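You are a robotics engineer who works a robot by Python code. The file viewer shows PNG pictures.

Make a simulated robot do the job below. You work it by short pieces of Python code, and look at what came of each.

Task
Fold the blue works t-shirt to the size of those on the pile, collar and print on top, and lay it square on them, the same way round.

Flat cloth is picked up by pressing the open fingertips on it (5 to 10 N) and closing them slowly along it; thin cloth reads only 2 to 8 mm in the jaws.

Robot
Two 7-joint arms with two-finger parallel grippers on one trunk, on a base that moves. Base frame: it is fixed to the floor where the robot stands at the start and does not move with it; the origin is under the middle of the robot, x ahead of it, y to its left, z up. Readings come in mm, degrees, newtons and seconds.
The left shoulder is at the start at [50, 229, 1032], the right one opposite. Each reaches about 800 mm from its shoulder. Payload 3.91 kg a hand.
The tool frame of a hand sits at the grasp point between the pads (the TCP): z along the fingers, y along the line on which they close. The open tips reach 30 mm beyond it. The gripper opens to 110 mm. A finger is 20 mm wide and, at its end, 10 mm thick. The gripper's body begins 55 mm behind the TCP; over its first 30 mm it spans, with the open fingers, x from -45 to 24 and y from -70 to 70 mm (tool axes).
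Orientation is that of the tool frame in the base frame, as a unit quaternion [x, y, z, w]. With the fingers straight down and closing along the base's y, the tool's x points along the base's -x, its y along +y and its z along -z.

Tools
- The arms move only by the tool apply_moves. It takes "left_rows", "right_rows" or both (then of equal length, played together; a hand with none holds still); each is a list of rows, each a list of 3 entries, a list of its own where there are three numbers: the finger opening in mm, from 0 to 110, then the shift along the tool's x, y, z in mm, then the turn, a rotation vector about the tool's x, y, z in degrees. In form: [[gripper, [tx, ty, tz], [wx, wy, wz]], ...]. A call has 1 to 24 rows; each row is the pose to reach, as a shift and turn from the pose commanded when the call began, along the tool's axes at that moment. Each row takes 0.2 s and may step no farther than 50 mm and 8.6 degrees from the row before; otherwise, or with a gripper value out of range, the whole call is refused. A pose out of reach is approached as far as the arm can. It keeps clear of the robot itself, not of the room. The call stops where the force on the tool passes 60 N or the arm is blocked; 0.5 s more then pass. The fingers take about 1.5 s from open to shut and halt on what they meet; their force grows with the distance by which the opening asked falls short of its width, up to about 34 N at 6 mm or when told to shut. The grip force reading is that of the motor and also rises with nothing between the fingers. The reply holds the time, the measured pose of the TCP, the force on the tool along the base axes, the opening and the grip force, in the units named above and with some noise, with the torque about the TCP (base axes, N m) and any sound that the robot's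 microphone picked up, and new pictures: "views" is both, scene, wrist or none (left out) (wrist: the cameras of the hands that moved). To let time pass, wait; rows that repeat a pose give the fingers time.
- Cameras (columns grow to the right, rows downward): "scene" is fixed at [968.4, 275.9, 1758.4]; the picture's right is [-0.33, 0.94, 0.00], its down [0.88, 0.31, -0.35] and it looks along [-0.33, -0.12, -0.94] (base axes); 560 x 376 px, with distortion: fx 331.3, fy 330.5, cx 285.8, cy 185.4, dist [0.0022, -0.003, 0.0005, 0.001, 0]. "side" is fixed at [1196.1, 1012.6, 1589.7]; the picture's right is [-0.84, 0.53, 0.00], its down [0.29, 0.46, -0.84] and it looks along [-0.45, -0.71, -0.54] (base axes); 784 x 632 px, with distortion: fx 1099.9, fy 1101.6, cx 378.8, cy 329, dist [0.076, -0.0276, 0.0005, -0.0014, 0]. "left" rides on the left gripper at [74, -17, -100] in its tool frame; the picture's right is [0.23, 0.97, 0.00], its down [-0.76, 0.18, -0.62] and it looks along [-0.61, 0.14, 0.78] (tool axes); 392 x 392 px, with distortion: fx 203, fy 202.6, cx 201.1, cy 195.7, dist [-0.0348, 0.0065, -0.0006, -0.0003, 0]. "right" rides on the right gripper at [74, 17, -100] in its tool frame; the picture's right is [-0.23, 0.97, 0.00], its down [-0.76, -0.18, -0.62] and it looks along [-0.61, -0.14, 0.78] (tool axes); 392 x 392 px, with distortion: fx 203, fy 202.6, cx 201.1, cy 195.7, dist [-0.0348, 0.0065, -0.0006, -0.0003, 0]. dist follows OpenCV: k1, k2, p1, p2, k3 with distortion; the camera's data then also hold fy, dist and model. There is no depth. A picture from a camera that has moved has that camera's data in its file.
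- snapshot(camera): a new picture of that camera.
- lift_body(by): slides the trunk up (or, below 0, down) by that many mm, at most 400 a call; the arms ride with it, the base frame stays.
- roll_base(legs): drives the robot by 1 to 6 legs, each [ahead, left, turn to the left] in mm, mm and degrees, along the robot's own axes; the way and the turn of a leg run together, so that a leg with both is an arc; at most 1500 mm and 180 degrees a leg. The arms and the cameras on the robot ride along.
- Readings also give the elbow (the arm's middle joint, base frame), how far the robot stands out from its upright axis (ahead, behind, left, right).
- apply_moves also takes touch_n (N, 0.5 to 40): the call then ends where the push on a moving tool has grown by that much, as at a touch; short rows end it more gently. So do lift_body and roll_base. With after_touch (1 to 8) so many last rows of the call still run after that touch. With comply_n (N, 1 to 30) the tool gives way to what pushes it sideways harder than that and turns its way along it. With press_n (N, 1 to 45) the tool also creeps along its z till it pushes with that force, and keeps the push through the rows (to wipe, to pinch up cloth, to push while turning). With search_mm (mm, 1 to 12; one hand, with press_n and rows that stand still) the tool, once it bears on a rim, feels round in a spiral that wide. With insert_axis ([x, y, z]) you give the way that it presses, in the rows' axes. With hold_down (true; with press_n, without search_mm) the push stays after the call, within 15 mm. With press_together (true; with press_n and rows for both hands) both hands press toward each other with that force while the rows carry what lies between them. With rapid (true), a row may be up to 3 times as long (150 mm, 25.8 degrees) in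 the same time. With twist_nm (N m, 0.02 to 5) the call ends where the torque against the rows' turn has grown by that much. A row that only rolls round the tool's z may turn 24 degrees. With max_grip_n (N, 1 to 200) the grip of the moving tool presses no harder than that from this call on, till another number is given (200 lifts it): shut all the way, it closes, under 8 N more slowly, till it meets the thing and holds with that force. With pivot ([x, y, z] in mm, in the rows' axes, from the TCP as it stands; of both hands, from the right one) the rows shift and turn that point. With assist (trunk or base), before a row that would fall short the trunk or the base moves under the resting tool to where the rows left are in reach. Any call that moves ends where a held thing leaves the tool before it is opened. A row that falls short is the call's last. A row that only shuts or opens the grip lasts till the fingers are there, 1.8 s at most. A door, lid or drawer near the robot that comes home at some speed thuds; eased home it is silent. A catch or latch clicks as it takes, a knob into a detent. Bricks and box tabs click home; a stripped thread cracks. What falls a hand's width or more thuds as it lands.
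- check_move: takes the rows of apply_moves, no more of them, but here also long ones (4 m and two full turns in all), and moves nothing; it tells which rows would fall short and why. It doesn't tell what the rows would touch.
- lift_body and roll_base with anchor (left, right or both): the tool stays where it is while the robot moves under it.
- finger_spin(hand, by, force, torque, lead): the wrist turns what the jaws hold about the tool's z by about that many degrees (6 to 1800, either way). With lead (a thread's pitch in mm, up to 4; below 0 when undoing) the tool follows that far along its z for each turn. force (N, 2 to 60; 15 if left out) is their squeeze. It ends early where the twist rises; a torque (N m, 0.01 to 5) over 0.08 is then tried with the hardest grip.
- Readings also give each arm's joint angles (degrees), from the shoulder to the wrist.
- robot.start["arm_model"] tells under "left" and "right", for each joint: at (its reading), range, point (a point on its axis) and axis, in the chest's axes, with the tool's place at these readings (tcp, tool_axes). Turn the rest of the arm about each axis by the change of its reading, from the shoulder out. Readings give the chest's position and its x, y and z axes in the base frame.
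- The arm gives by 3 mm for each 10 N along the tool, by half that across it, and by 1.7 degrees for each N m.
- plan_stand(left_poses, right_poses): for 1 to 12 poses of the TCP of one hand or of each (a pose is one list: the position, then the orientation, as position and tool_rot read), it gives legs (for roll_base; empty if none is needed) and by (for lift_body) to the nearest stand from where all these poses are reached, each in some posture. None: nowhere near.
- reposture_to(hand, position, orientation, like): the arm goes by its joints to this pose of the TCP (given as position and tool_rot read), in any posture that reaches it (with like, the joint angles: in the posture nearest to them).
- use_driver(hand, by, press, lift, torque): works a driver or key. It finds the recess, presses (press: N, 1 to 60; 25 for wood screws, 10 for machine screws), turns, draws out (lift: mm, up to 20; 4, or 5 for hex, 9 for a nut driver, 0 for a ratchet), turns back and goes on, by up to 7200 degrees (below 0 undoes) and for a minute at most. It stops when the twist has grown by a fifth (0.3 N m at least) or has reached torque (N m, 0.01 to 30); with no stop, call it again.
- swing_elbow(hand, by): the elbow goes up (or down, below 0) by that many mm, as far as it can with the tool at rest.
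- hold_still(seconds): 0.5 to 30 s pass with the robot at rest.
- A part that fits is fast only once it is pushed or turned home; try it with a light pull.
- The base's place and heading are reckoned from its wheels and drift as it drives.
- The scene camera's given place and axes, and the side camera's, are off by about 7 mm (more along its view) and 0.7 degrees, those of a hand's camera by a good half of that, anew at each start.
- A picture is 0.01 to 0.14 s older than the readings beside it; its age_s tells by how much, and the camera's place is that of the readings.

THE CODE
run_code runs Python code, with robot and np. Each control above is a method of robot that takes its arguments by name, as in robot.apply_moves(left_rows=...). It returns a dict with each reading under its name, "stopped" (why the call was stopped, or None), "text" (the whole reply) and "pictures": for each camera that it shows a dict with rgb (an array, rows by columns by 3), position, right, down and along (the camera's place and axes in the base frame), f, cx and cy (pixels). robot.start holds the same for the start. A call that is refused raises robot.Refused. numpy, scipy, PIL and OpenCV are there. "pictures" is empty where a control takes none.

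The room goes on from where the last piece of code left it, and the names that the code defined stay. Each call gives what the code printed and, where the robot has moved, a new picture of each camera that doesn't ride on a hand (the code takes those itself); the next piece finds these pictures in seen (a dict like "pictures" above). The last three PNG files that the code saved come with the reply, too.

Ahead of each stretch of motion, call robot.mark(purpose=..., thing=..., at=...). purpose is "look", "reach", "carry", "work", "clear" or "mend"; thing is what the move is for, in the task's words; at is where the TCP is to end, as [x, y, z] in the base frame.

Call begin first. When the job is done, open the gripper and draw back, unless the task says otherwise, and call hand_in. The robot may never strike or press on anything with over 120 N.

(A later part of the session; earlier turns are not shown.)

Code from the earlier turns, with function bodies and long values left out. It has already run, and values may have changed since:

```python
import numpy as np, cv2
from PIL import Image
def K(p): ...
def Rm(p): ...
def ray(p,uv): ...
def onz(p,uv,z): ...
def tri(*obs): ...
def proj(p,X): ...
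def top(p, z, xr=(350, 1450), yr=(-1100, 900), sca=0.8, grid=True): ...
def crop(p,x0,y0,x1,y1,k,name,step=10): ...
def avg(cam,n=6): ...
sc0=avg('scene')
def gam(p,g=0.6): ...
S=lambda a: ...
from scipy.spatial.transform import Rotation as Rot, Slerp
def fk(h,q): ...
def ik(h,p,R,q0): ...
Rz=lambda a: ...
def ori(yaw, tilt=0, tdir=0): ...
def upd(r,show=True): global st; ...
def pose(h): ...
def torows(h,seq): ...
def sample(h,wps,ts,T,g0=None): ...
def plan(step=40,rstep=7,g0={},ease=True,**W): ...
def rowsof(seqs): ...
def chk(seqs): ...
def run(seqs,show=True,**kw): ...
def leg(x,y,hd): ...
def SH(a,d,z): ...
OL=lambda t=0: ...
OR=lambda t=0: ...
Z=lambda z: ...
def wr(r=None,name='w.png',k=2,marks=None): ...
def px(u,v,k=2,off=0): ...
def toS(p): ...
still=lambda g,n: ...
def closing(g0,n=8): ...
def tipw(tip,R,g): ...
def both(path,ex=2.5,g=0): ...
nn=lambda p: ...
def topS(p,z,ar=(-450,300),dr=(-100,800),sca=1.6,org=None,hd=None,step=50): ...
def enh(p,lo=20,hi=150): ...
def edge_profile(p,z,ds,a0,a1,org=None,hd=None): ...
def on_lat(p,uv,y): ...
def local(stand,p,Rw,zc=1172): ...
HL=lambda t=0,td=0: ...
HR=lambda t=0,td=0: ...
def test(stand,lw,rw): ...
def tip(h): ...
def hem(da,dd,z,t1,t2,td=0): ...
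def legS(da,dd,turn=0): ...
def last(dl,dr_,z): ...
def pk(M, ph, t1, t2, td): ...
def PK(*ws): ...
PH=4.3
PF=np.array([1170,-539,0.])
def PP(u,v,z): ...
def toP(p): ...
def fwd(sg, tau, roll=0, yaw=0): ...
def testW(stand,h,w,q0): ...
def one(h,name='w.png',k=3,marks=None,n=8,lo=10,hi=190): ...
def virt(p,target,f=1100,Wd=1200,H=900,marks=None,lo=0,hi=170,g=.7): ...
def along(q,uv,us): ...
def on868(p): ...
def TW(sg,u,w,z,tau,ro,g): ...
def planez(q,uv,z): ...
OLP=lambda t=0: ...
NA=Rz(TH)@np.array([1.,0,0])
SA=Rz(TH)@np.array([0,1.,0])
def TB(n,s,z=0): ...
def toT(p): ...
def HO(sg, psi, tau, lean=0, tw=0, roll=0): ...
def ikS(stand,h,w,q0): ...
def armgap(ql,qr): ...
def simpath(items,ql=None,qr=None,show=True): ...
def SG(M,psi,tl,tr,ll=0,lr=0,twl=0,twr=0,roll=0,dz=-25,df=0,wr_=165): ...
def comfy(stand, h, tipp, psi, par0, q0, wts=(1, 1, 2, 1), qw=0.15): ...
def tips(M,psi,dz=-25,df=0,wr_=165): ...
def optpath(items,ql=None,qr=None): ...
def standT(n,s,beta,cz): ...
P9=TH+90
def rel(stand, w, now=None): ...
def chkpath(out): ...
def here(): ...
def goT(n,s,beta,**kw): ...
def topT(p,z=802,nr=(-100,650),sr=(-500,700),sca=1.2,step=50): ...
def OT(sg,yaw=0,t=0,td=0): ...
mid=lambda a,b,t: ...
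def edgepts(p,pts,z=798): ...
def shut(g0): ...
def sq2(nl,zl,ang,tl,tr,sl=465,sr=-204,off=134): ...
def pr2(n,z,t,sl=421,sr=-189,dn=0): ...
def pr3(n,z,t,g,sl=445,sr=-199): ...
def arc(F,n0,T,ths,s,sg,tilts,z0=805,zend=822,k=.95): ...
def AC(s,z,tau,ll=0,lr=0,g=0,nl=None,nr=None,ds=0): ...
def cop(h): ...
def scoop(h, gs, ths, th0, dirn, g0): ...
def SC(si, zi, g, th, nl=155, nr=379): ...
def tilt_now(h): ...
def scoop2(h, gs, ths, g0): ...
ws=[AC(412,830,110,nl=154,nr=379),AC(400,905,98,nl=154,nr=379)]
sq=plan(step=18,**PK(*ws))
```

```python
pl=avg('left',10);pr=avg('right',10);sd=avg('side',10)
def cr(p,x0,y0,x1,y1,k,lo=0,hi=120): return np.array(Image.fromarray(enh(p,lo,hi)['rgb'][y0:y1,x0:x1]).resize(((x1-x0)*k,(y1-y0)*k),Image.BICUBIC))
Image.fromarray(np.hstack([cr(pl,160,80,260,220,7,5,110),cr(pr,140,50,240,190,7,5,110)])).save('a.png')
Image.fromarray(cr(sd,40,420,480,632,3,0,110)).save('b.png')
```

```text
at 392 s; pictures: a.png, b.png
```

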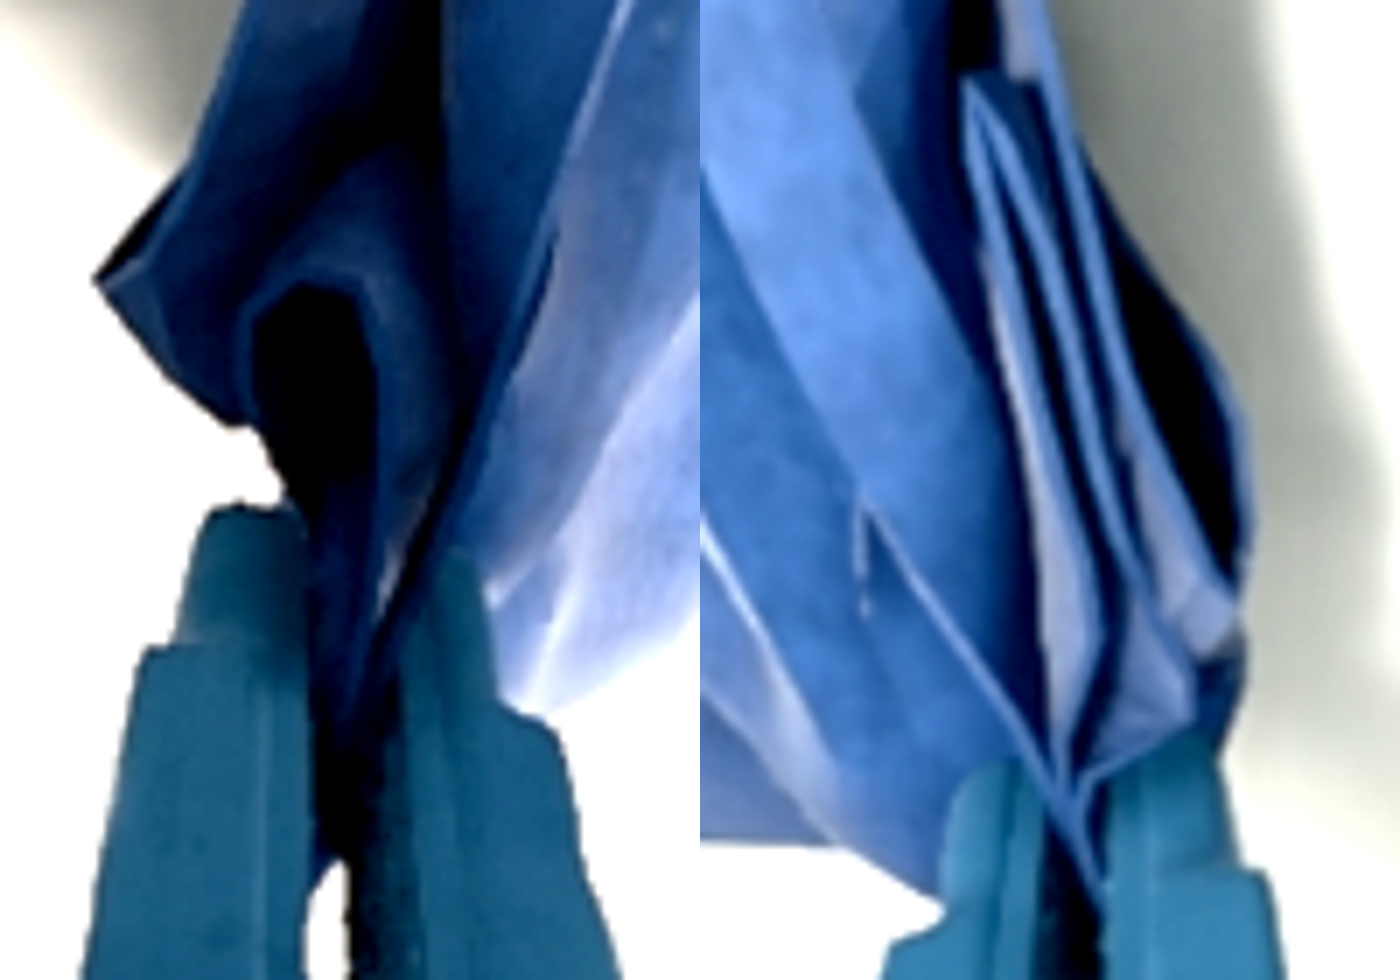

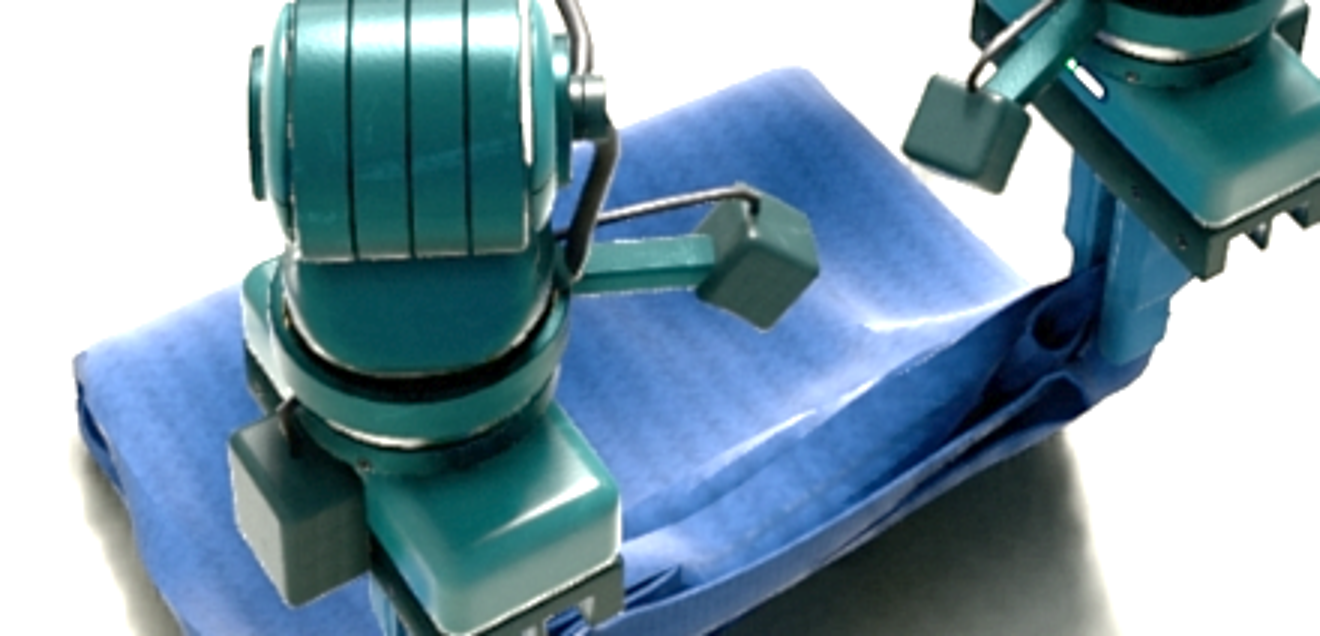

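```python
import inspect
W_=wr()
sc=avg('scene',4);sd=avg('side',4)
Image.fromarray(gam(sd,.8)['rgb']).save('sd.png')
Image.fromarray(gam(sc,.8)['rgb']).resize((1120,752),Image.BICUBIC).save('sc.png')
```

```text
at 392 s; pictures: w.png, sd.png, sc.png
```

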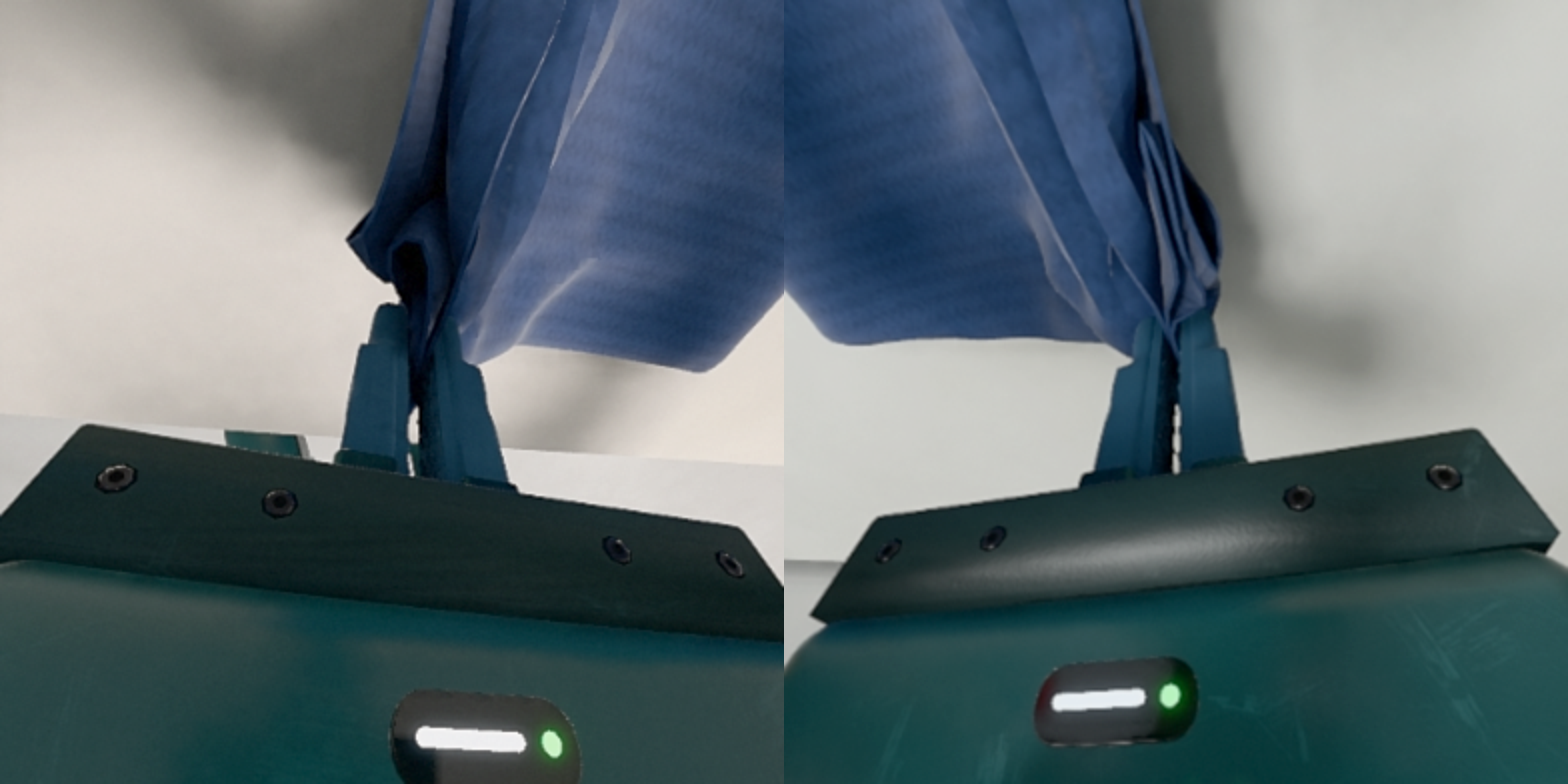

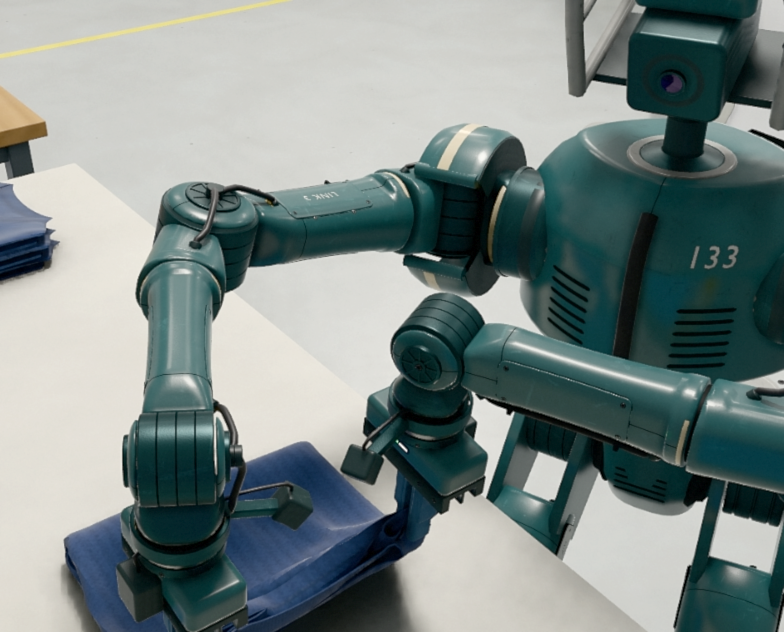

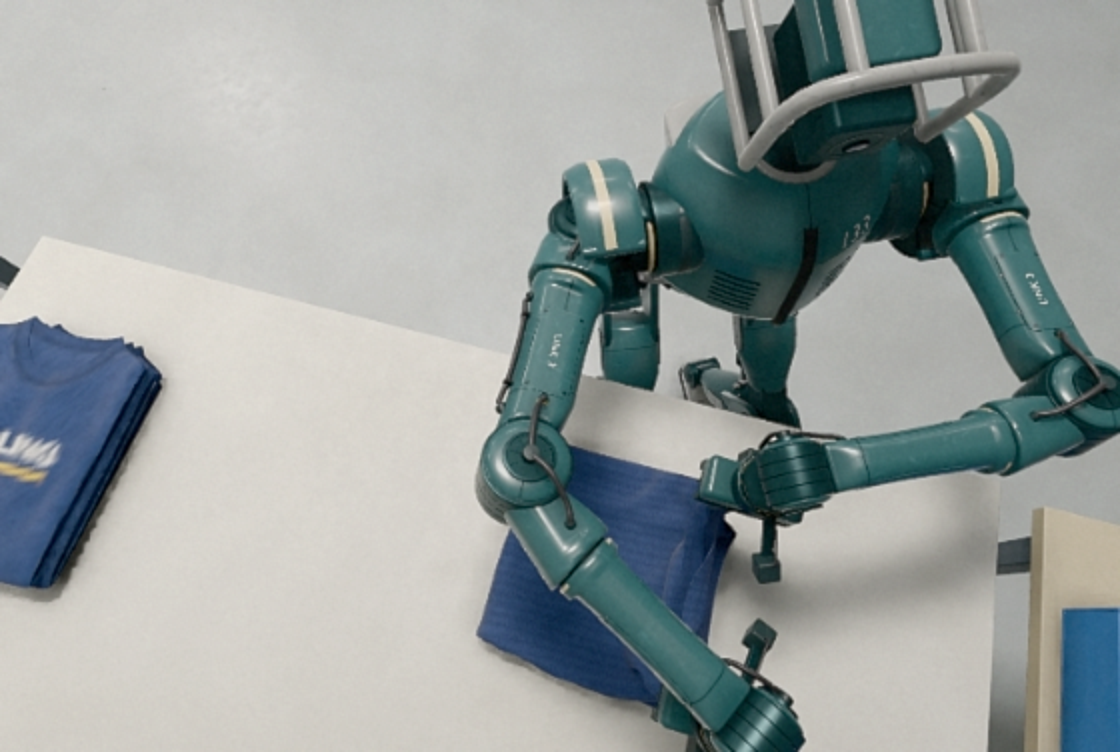

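```python
tl,tr=tip('left'),tip('right');print(toT(tl),toT(tr),np.linalg.norm(tl-tr))
S0=here();print(S0,toT(np.array([430,-565,0])),toT(np.array([443,-565,0])))
HW=112
def pair(c,psi,hw=HW):
    d=Rz(psi+90)@np.array([1.,0,0]);c=np.array(c,float);return (c+hw*d,c-hw*d)
def ahead(S,a,l,z): p=np.array([S[0],S[1],0])+Rz(S[2])@np.array([a,l,0]);p[2]=z;return p
c0=(tl+tr)/2
print('centre rel',Rz(-S0[2])@(c0-np.array([S0[0],S0[1],0])))
S1=(S0[0],S0[1],S0[2],S0[3]+200)
z4=[0,0,0]
items=[(S0,pair(TB(266,385,960),P9),P9,[92]+z4,[92]+z4),
       (S0,pair(TB(266,375,1010),P9),P9,[85]+z4,[85]+z4),
       (S1,pair(TB(266,375,1210),P9),P9,[85]+z4,[85]+z4)]
for f,tau in((.25,76),(.5,66),(.75,57),(1,50)):
    psi=P9+(S0[2]-P9)*f
    c=(1-f)*TB(266,375,1210)+f*ahead(S0,640,0,1210)
    items.append((S1,pair(c,psi),psi,[tau]+z4,[tau]+z4))
out=optpath(items)
SP=(430,-565,PH,S1[3])
print('lay')
ql,qr=simpath(out,show=False)
for cz in(S1[3],S1[3]-80):
    SP=(430,-565,PH,cz)
    it=[(SP,pair(PP(u,0,z),PH),PH,[tau]+z4,[tau]+z4) for u,z,tau in((-100,1200,50),(10,1160,45),(-70,1085,45),(-150,1010,45),(-240,925,45),(-313,868,45))]
    o2=optpath(it,ql,qr)
```

```text
[154.8 399.6 901.1] [378.6 400.6 899.7] 223.7352930220303
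(389.6, 330.4, 28.9, 1060.6) [-248.3 -549.2    0. ] [-235.4 -550.1    0. ]
centre rel [ 470.2 -160.1  900.4]
[ 390  330   29 1061] L [108   3 -88  93 -72  78  66] [102   6   0   0] 0 R [ 109   30 -102   66  -75   97 -120] [92  0  0  0] 0 gap 221
[ 390  330   29 1061] L [118   2 -89  91 -65  77  66] [102   9   0   0] 1 R [ 114   35 -100   67  -71   97 -122] [85  0  0  0] 0 gap 229
[ 390  330   29 1261] L [119   2 -90  91 -65  76  65] [102   9   0   0] 1 R [ 114   35 -100   67  -71   97 -122] [85  0  0  0] 0 gap 229
[ 390  330   29 1261] L [118   4 -92  87 -73  91  41] [82  8  0  1] 0 R [ 113   35  -99   67  -70   88 -107] [76  0  0  0] 0 gap 229
[ 390  330   29 1261] L [120   6 -99  84 -83  95  18] [66  0  0  1] 0 R [113  37 -99  74 -75  76 -86] [67 -1  0  0] 0 gap 225
[ 390  330   29 1261] L [ 119   16 -104   88  -95   84   -3] [57  0  0  0] 0 R [ 114   35 -101   82  -87   67  -59] [58 -1  0 -1] 0 gap 224
[ 390  330   29 1261] L [ 116   26 -106   84 -102   68  -26] [50 -1  0  1] 0 R [ 115   26 -105   84 -101   68  -30] [51 -1  0 -1] 0 gap 224
lay
[ 430 -565    4 1261] L [ 115   21 -107   83 -102   66  -24] [50  0  0  0] 0 R [ 115   30 -107   87 -102   65  -29] [50  0  0  0] 0 gap 224
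[ 430 -565    4 1261] L [ 104   10 -109   53 -105   53  -36] [44  0  0  0] 0 R [ 104   18 -108   59 -105   52  -39] [44  0  0  0] 0 gap 224
[ 430 -565    4 1261] L [ 103   19 -113   80 -118   56  -15] [47  0  0  0] 0 R [ 103   29 -112   85 -119   54  -19] [47  0  0  0] 0 gap 224
[ 430 -565    4 1261] L [  97   24 -116   99 -135   62    5] [46  0  0  0] 0 R [  96   35 -114  104 -138   59   -1] [47  0  0  0] 0 gap 224
[ 430 -565    4 1261] L [  94   20 -128  110 -146   67   26] [49 -2  0  0] 0 R [  94   31 -128  114 -146   64   19] [52  2  0  0] 0 gap 208
[ 430 -565    4 1261] L [  85   15 -129  113 -147   77   33] [54 -6  1  0] 0 R [  86   27 -129  117 -147   73   26] [58  7 -1  0] 0 gap 170
[ 430 -565    4 1181] L [ 121   20 -103   76  -95   72  -32] [49  0  0  0] 0 R [ 121   28 -103   80  -96   72  -36] [50  0  0  0] 0 gap 224
[ 430 -565    4 1181] L [ 110    8 -105   47  -99   59  -44] [44  0  0  0] 0 R [ 110   16 -104   53  -99   58  -47] [44  0  0  0] 0 gap 224
[ 430 -565    4 1181] L [ 110   20 -109   79 -109   61  -22] [47  0  0  0] 0 R [ 110   29 -108   84 -110   59  -27] [47  0  0  0] 0 gap 224
[ 430 -565    4 1181] L [ 107   26 -113  102 -124   64   -2] [46  0  0  0] 0 R [ 106   37 -111  106 -126   63   -8] [47  0  0  0] 0 gap 224
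[ 430 -565    4 1181] L [  98   27 -118  119 -142   73   17] [46  0  0  0] 0 R [  95   40 -116  123 -146   70   10] [46  0  0  0] 0 gap 224
[ 430 -565    4 1181] L [  96   18 -129  125 -146   80   36] [48 -3  0  0] 0 R [  89   31 -121  127 -146   87   24] [51  9 -1  0] 1 gap 177
at 392 s; pictures: none, as the robot has not moved
```

```python
def W2(c,psi,tau,g=0,hw=HW,ll=0,lr=0,taur=None):
    a,b=pair(c,psi,hw)
    return (tipw(a,HO(1,psi,tau,ll),g),tipw(b,HO(-1,psi,tau if taur is None else taur,lr),g))
sq=plan(step=22,rstep=4,**PK(W2(TB(266.5,392,960),P9,97),W2(TB(266.5,385,1015),P9,96,ll=4)))
r=robot.check_move(**rowsof(sq));print(len(sq['left']),r['text'])
```

```text
7 every row is in reach
at 392 s; pictures: scene, side
```

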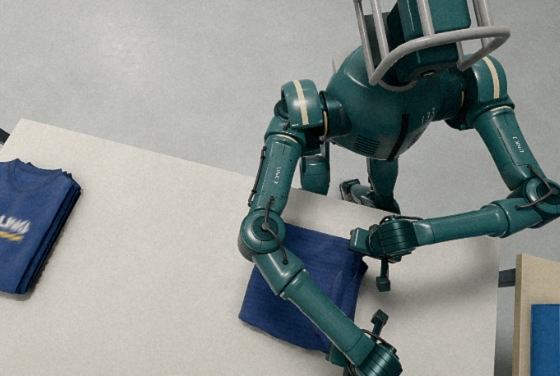

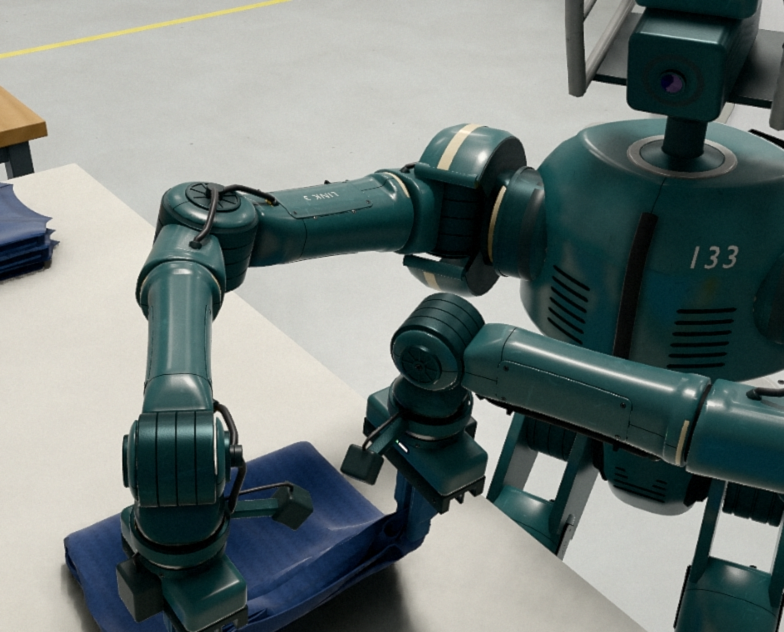

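```python
robot.mark(purpose='carry',thing='folded blue t-shirt',at=[float(x) for x in sq['right'][-1][0]])
r=run(sq,views='none')
W_=wr()
```

```text
t 394.1 stopped None base [389.6, 330.3, 28.9] chest [388.3, 330.1, 1060.6]
  left [765.1, 398.4, 1044.6] F [0.8, -0.2, -0.3] gap 6.3 14.0 q [110.2, -3.0, -79.8, 83.1, -71.8, 93.7, 64.3]
  right [990.3, 411.8, 1045.4] F [-0.6, 0.1, -1.2] gap 4.7 34.1 q [113.6, 25.8, -100.8, 58.5, -74.9, 105.4, -123.2]
at 395 s; pictures: scene, side, w.png
```

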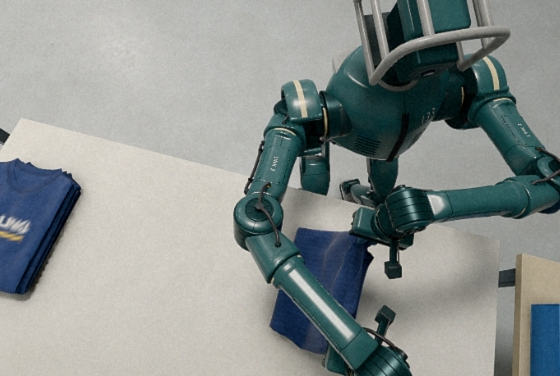

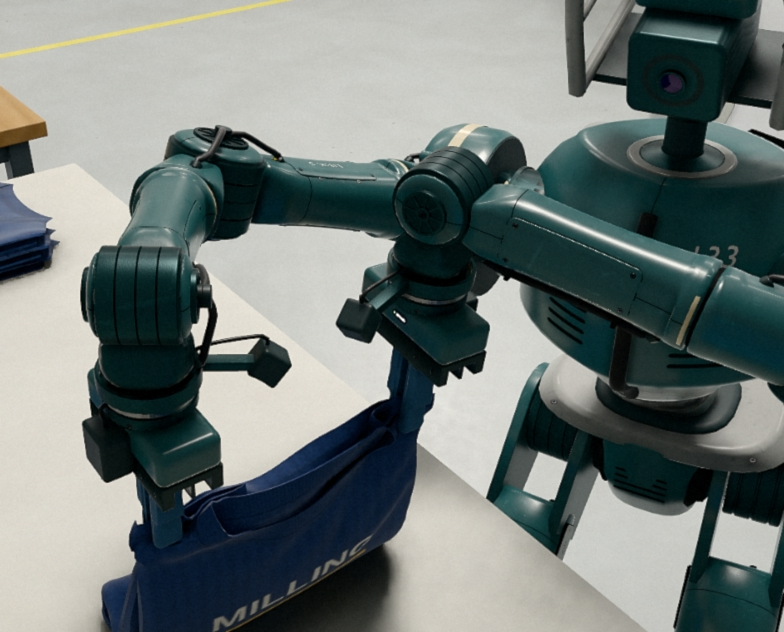

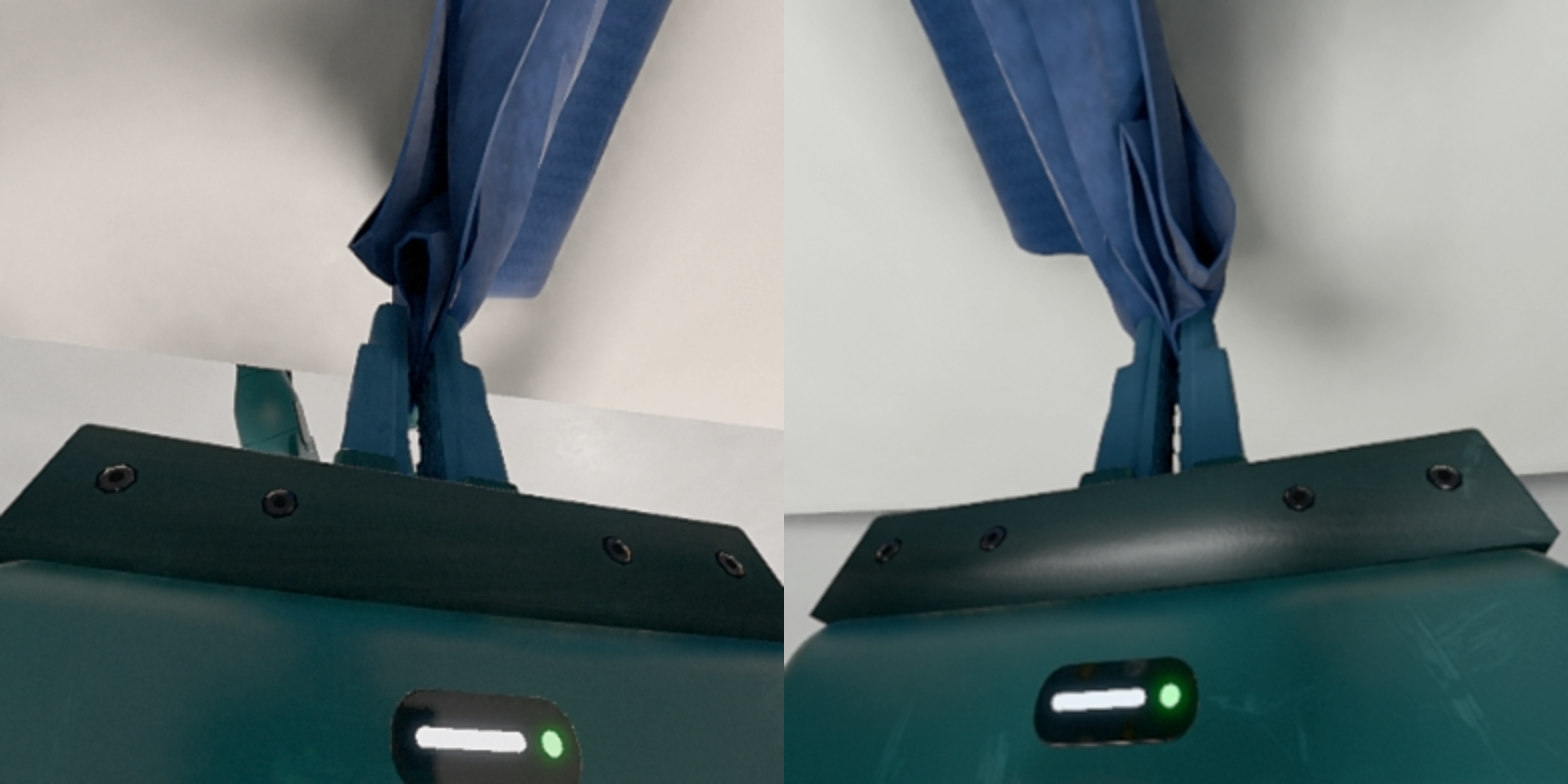

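```python
p_=pose('right')[0]+[0,0,195]
robot.mark(purpose='carry',thing='folded blue t-shirt',at=[float(x) for x in p_])
r=upd(robot.lift_body(by=195))
sd=avg('side',6);sc=avg('scene',6);sdH,scH=sd,sc
tl,tr=tip('left'),tip('right');print(toT(tl),toT(tr),proj(sd,[tl,tr]))
Image.fromarray(cr(sd,40,220,500,632,3,0,170)).save('sd.png')
W_=wr();WH=W_
```

```text
t 398.4 stopped the arm was blocked (the scanner: something stands in the trunk's way); the commanded pose is now the measured one base [389.6, 330.3, 28.9] chest [388.2, 330.4, 1230.9]
  left [765.4, 398.5, 1215.3] F [0.7, 0.1, -0.6] gap 6.3 14.0 q [110.4, -3.0, -80.1, 82.9, -71.5, 93.5, 64.2]
  right [990.8, 411.3, 1216.0] F [-0.3, -0.1, -1.5] gap 4.7 34.2 q [114.5, 25.6, -102.8, 58.4, -73.5, 104.7, -123.5]
[ 154.6  385.8 1185.5] [ 378.3  383.3 1186.1] [[420.1 242. ]
 [155.1 333.6]]
at 399 s; pictures: scene, side, sd.png, w.png
```

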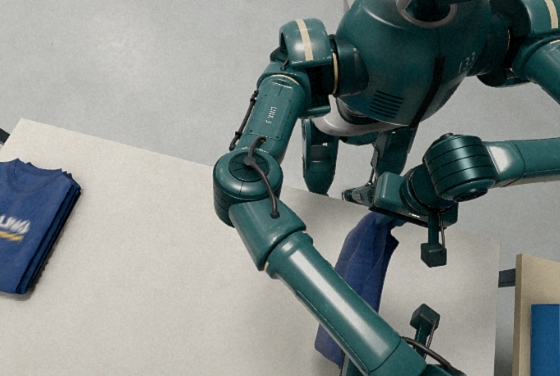

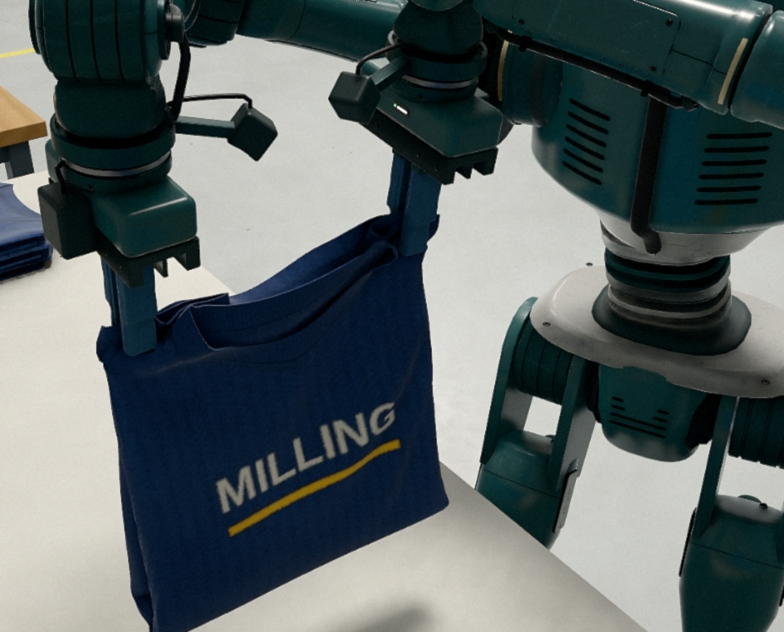

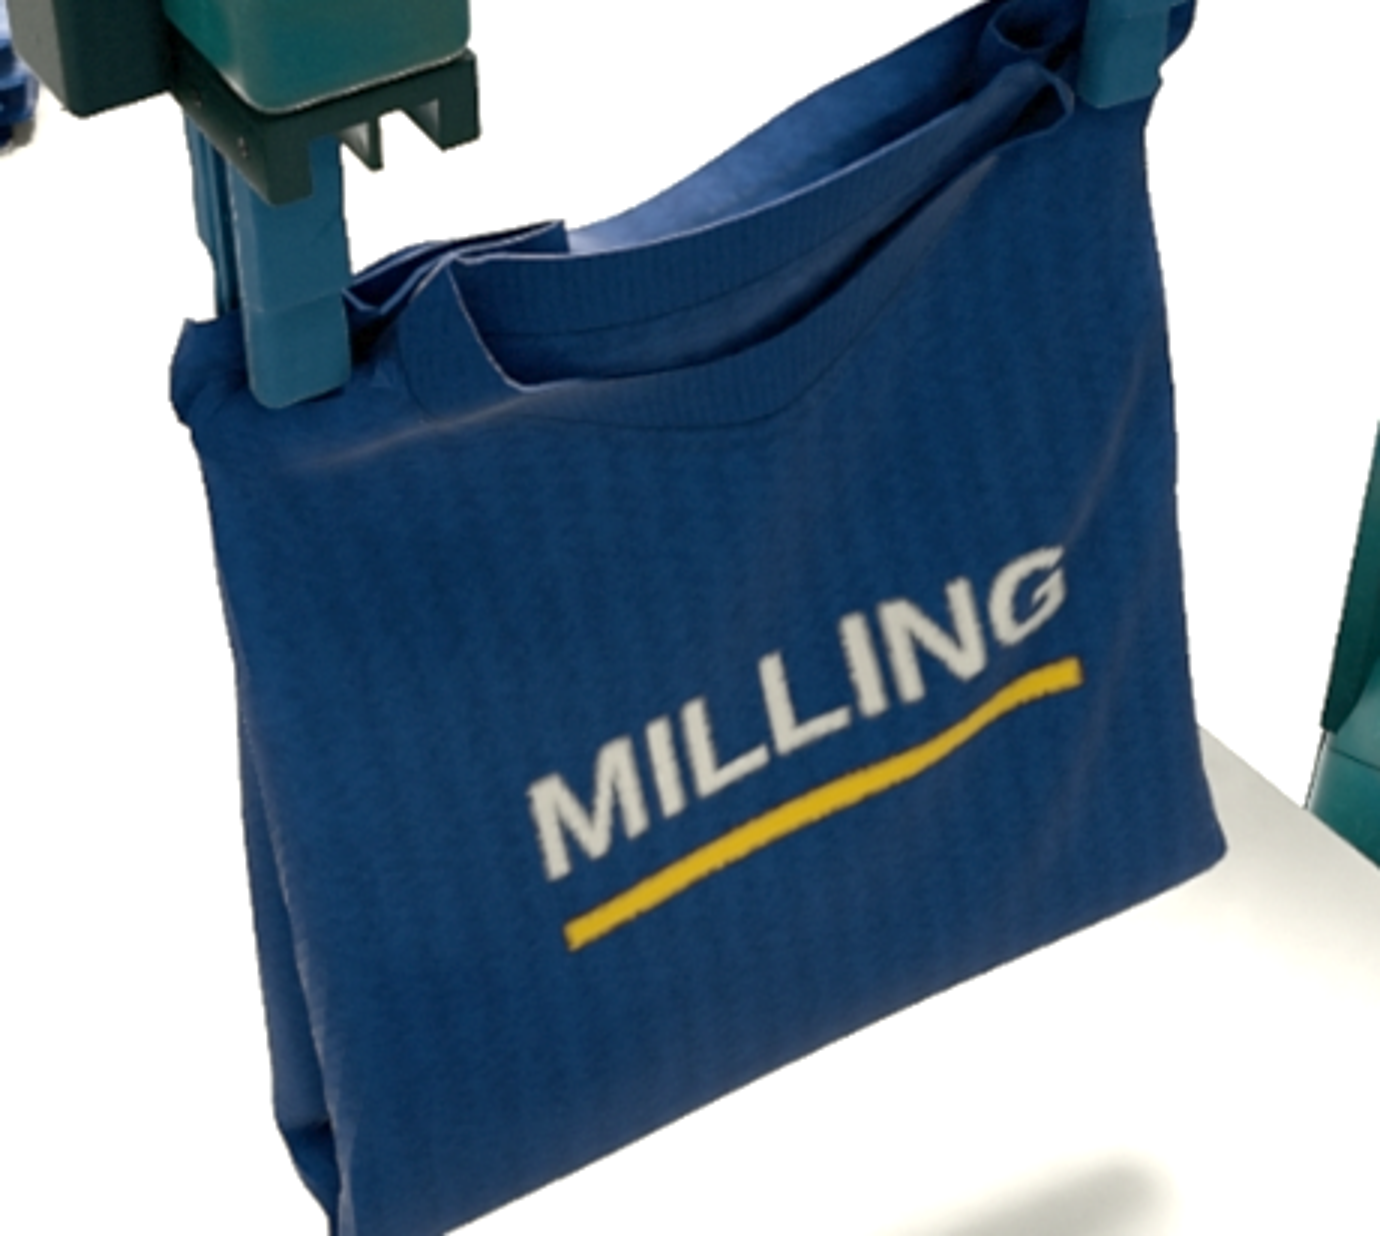

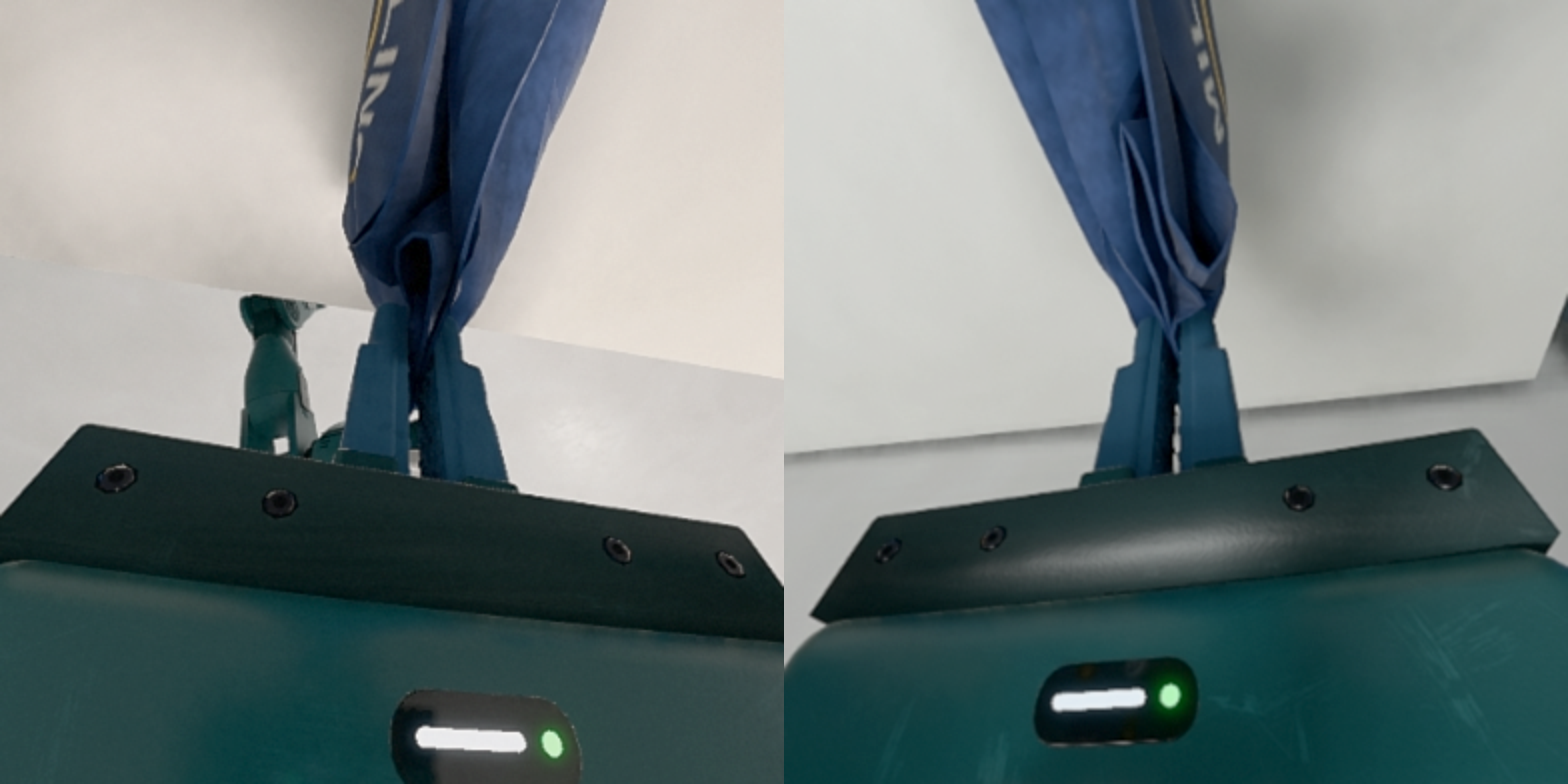

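```python
def front(p,s,nr=(80,450),zr=(830,1260),sca=3,step=20):
    Wd=int((nr[1]-nr[0])*sca);H=int((zr[1]-zr[0])*sca)
    nn=nr[1]-(np.arange(Wd)+.5)/sca;zz=zr[1]-(np.arange(H)+.5)/sca
    Ng,Zg=np.meshgrid(nn,zz);X=TB(0,s,0)+Ng.reshape(-1,1)*NA;X[:,2]=Zg.ravel()
    uv=proj(p,X).astype(np.float32);src=enh(p,0,150)['rgb']
    im=cv2.remap(np.ascontiguousarray(src),uv[:,0].reshape(H,Wd),uv[:,1].reshape(H,Wd),cv2.INTER_CUBIC);ov=im.copy()
    for z in range(zr[0]//step*step+step,zr[1],step):
        r_=int((zr[1]-z)*sca);cv2.line(ov,(0,r_),(Wd,r_),(255,60,60),1)
        for q in(im,ov):cv2.putText(q,str(z),(2,r_-2),0,.45,(255,0,0),1)
    for n in range(nr[0]//step*step+step,nr[1],step):
        c=int((nr[1]-n)*sca);cv2.line(ov,(c,0),(c,H),(255,60,60),1)
        for q in(im,ov):cv2.putText(q,str(n),(c+2,12),0,.45,(255,0,0),1)
    return cv2.addWeighted(im,.8,ov,.2,0)
Image.fromarray(front(sdH,397)).save('f.png')
Image.fromarray(topS(enh(sc0,0,170),850,(-420,60),(-200,220),2.6,PF,PH,20)).save('p.png')
```

```text
at 399 s; pictures: f.png, p.png
```

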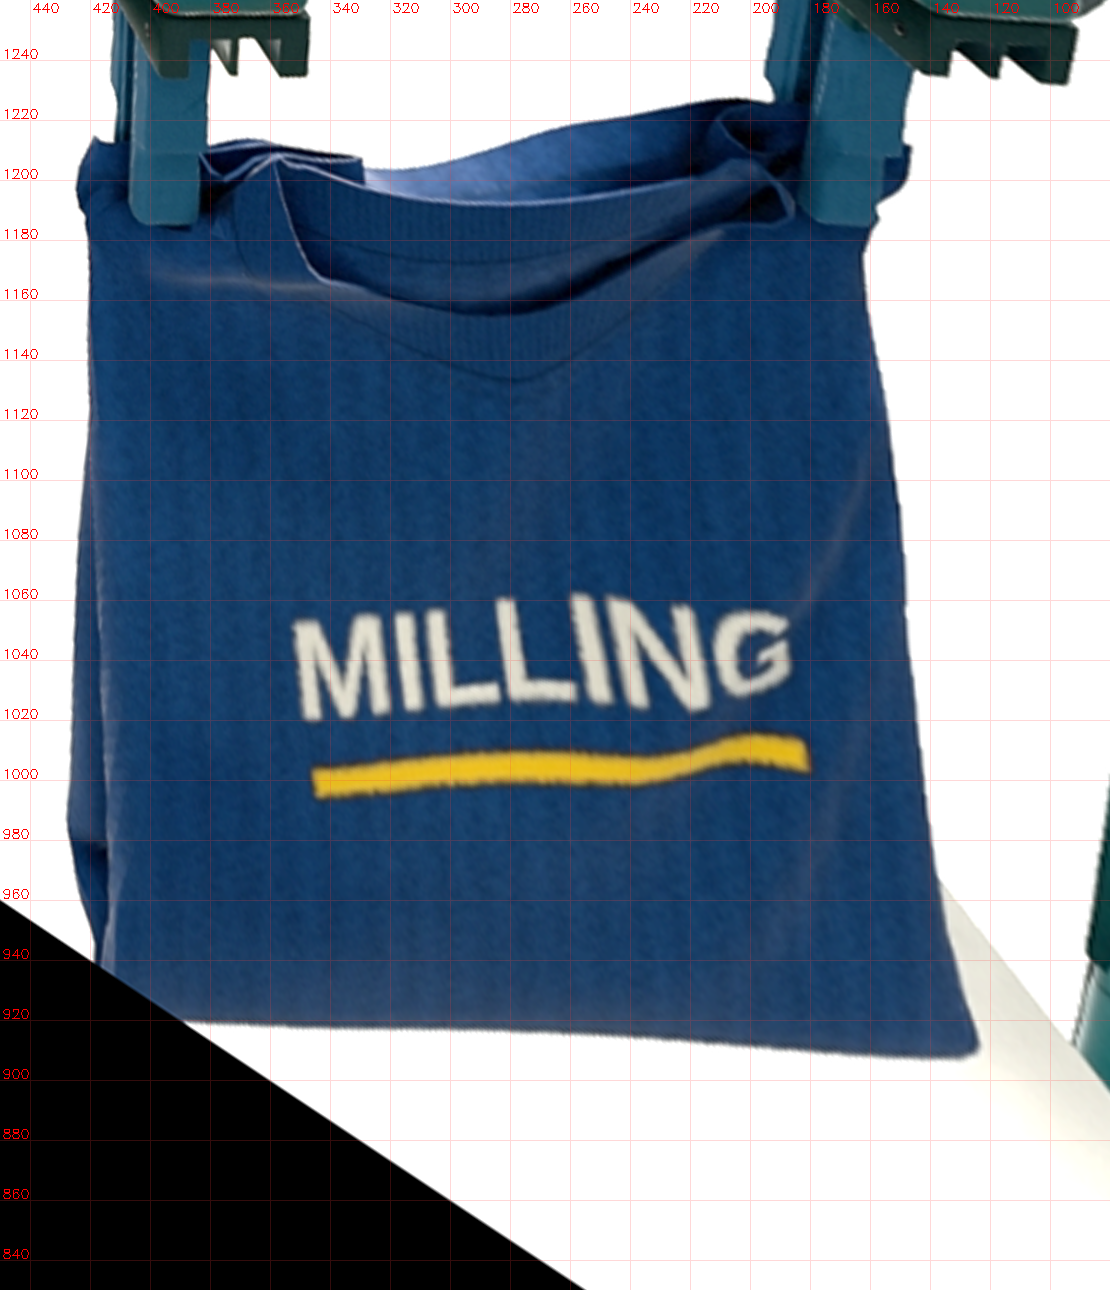

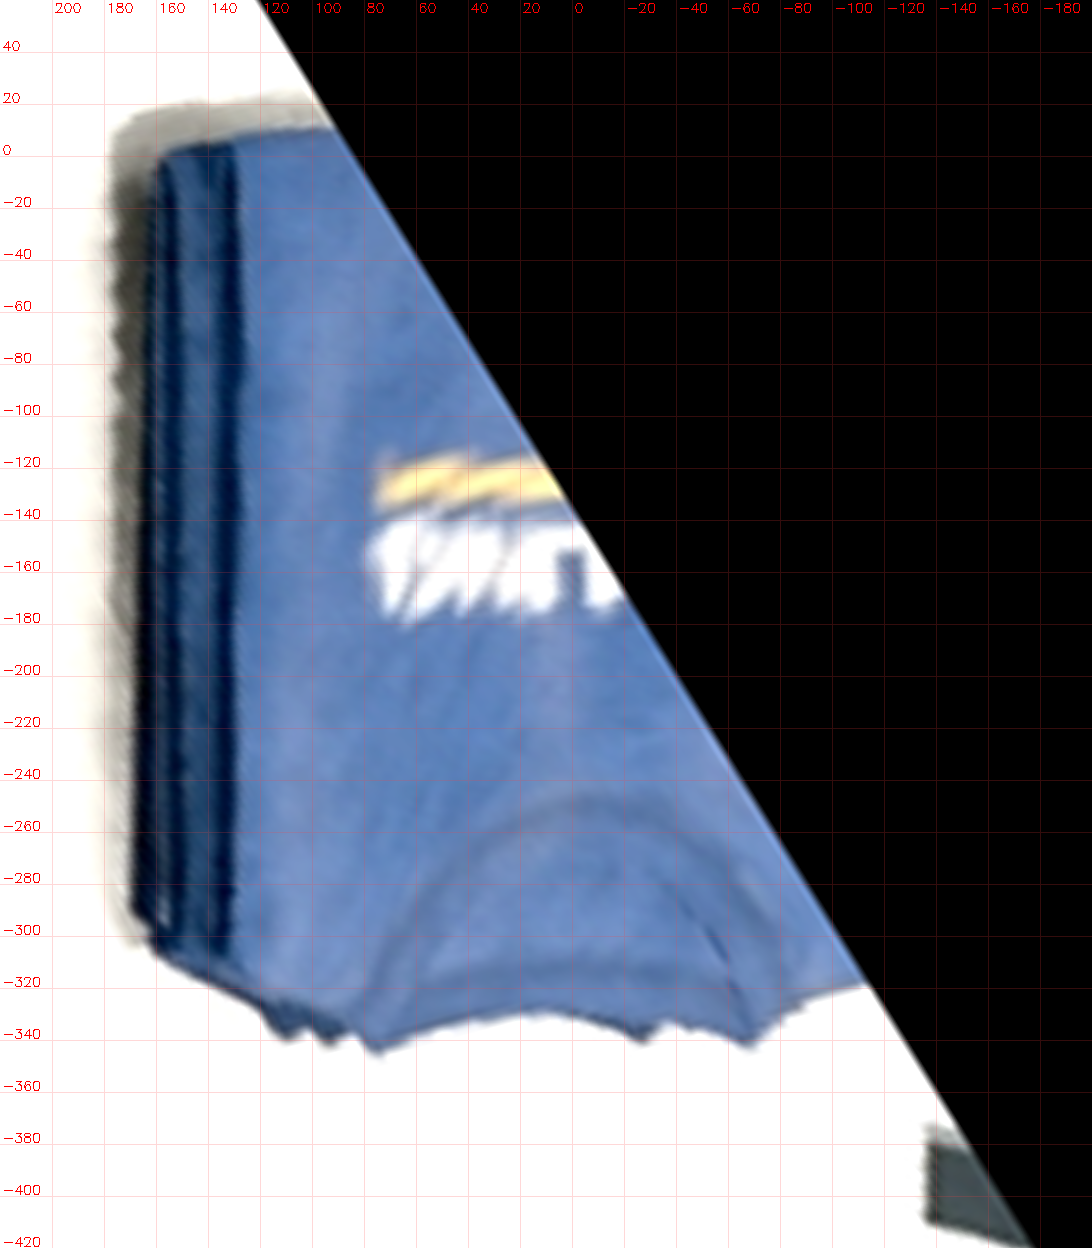

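```python
crop(enh(scH,0,190),290,190,450,376,6,'c.png')
crop(enh(sdH,0,190),330,360,480,540,6,'d.png')
print(toT(np.array(sdH['position'])),toT(np.array(scH['position'])))
for nm,uv in (('bar M',(230,531)),('bar G',(400,443)),('cornerG',(447,507))):
    o,d=ray(sdH,uv)
    print(nm,[toT(o+d*((s-toT(o)[1])/(d@SA))).round() for s in (360,380,400,420)])
```

```text
[ 624.4  972.  1589.7] [ 346.6  252.7 1758.4]
bar M [array([326., 360., 962.]), array([336., 380., 982.]), array([ 346.,  400., 1003.]), array([ 355.,  420., 1023.])]
bar G [array([152., 360., 970.]), array([167., 380., 990.]), array([ 183.,  400., 1010.]), array([ 198.,  420., 1031.])]
cornerG [array([ 93., 360., 863.]), array([110., 380., 887.]), array([128., 400., 911.]), array([145., 420., 934.])]
at 399 s; pictures: c.png, d.png
```

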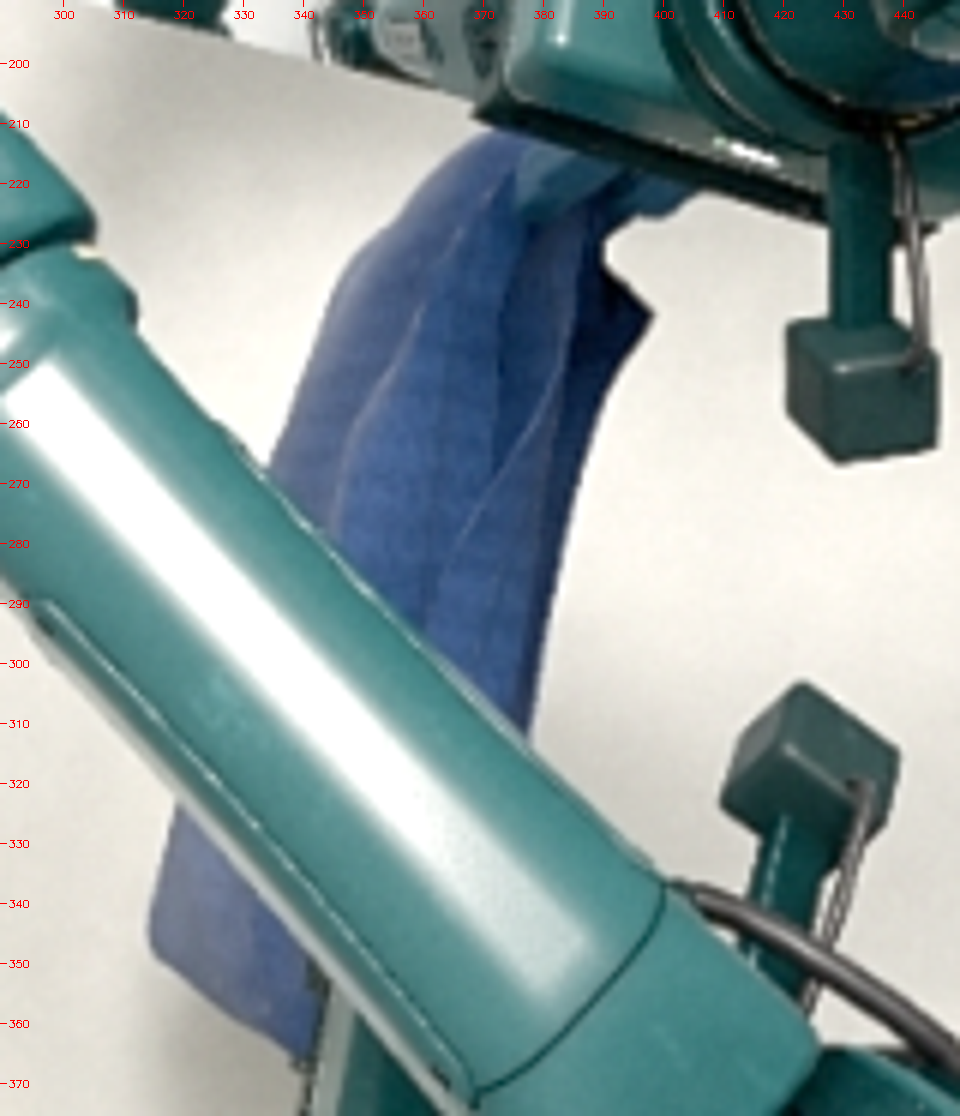

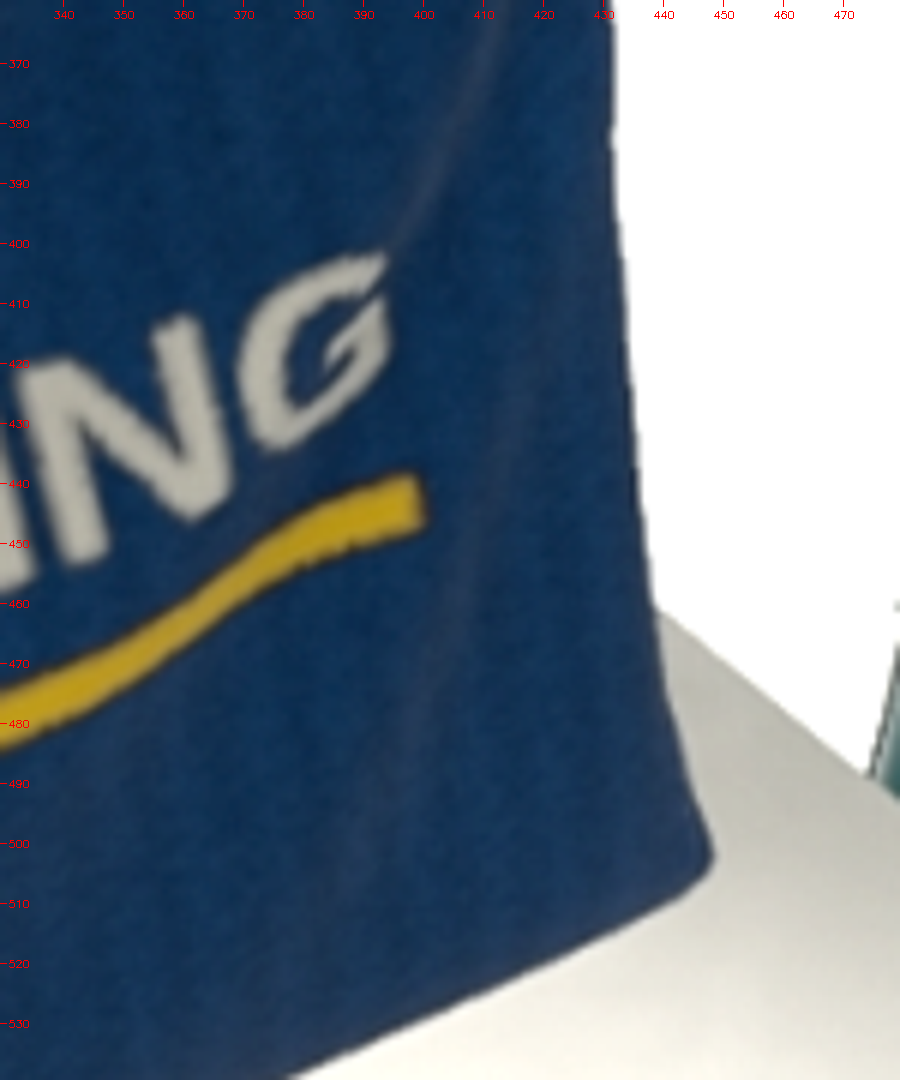

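```python
pl=avg('left',8);pr=avg('right',8)
crop(enh(pl,10,200),150,0,310,180,6,'c.png');crop(enh(pr,10,200),90,0,250,180,6,'d.png')
```

```text
at 399 s; pictures: c.png, d.png
```

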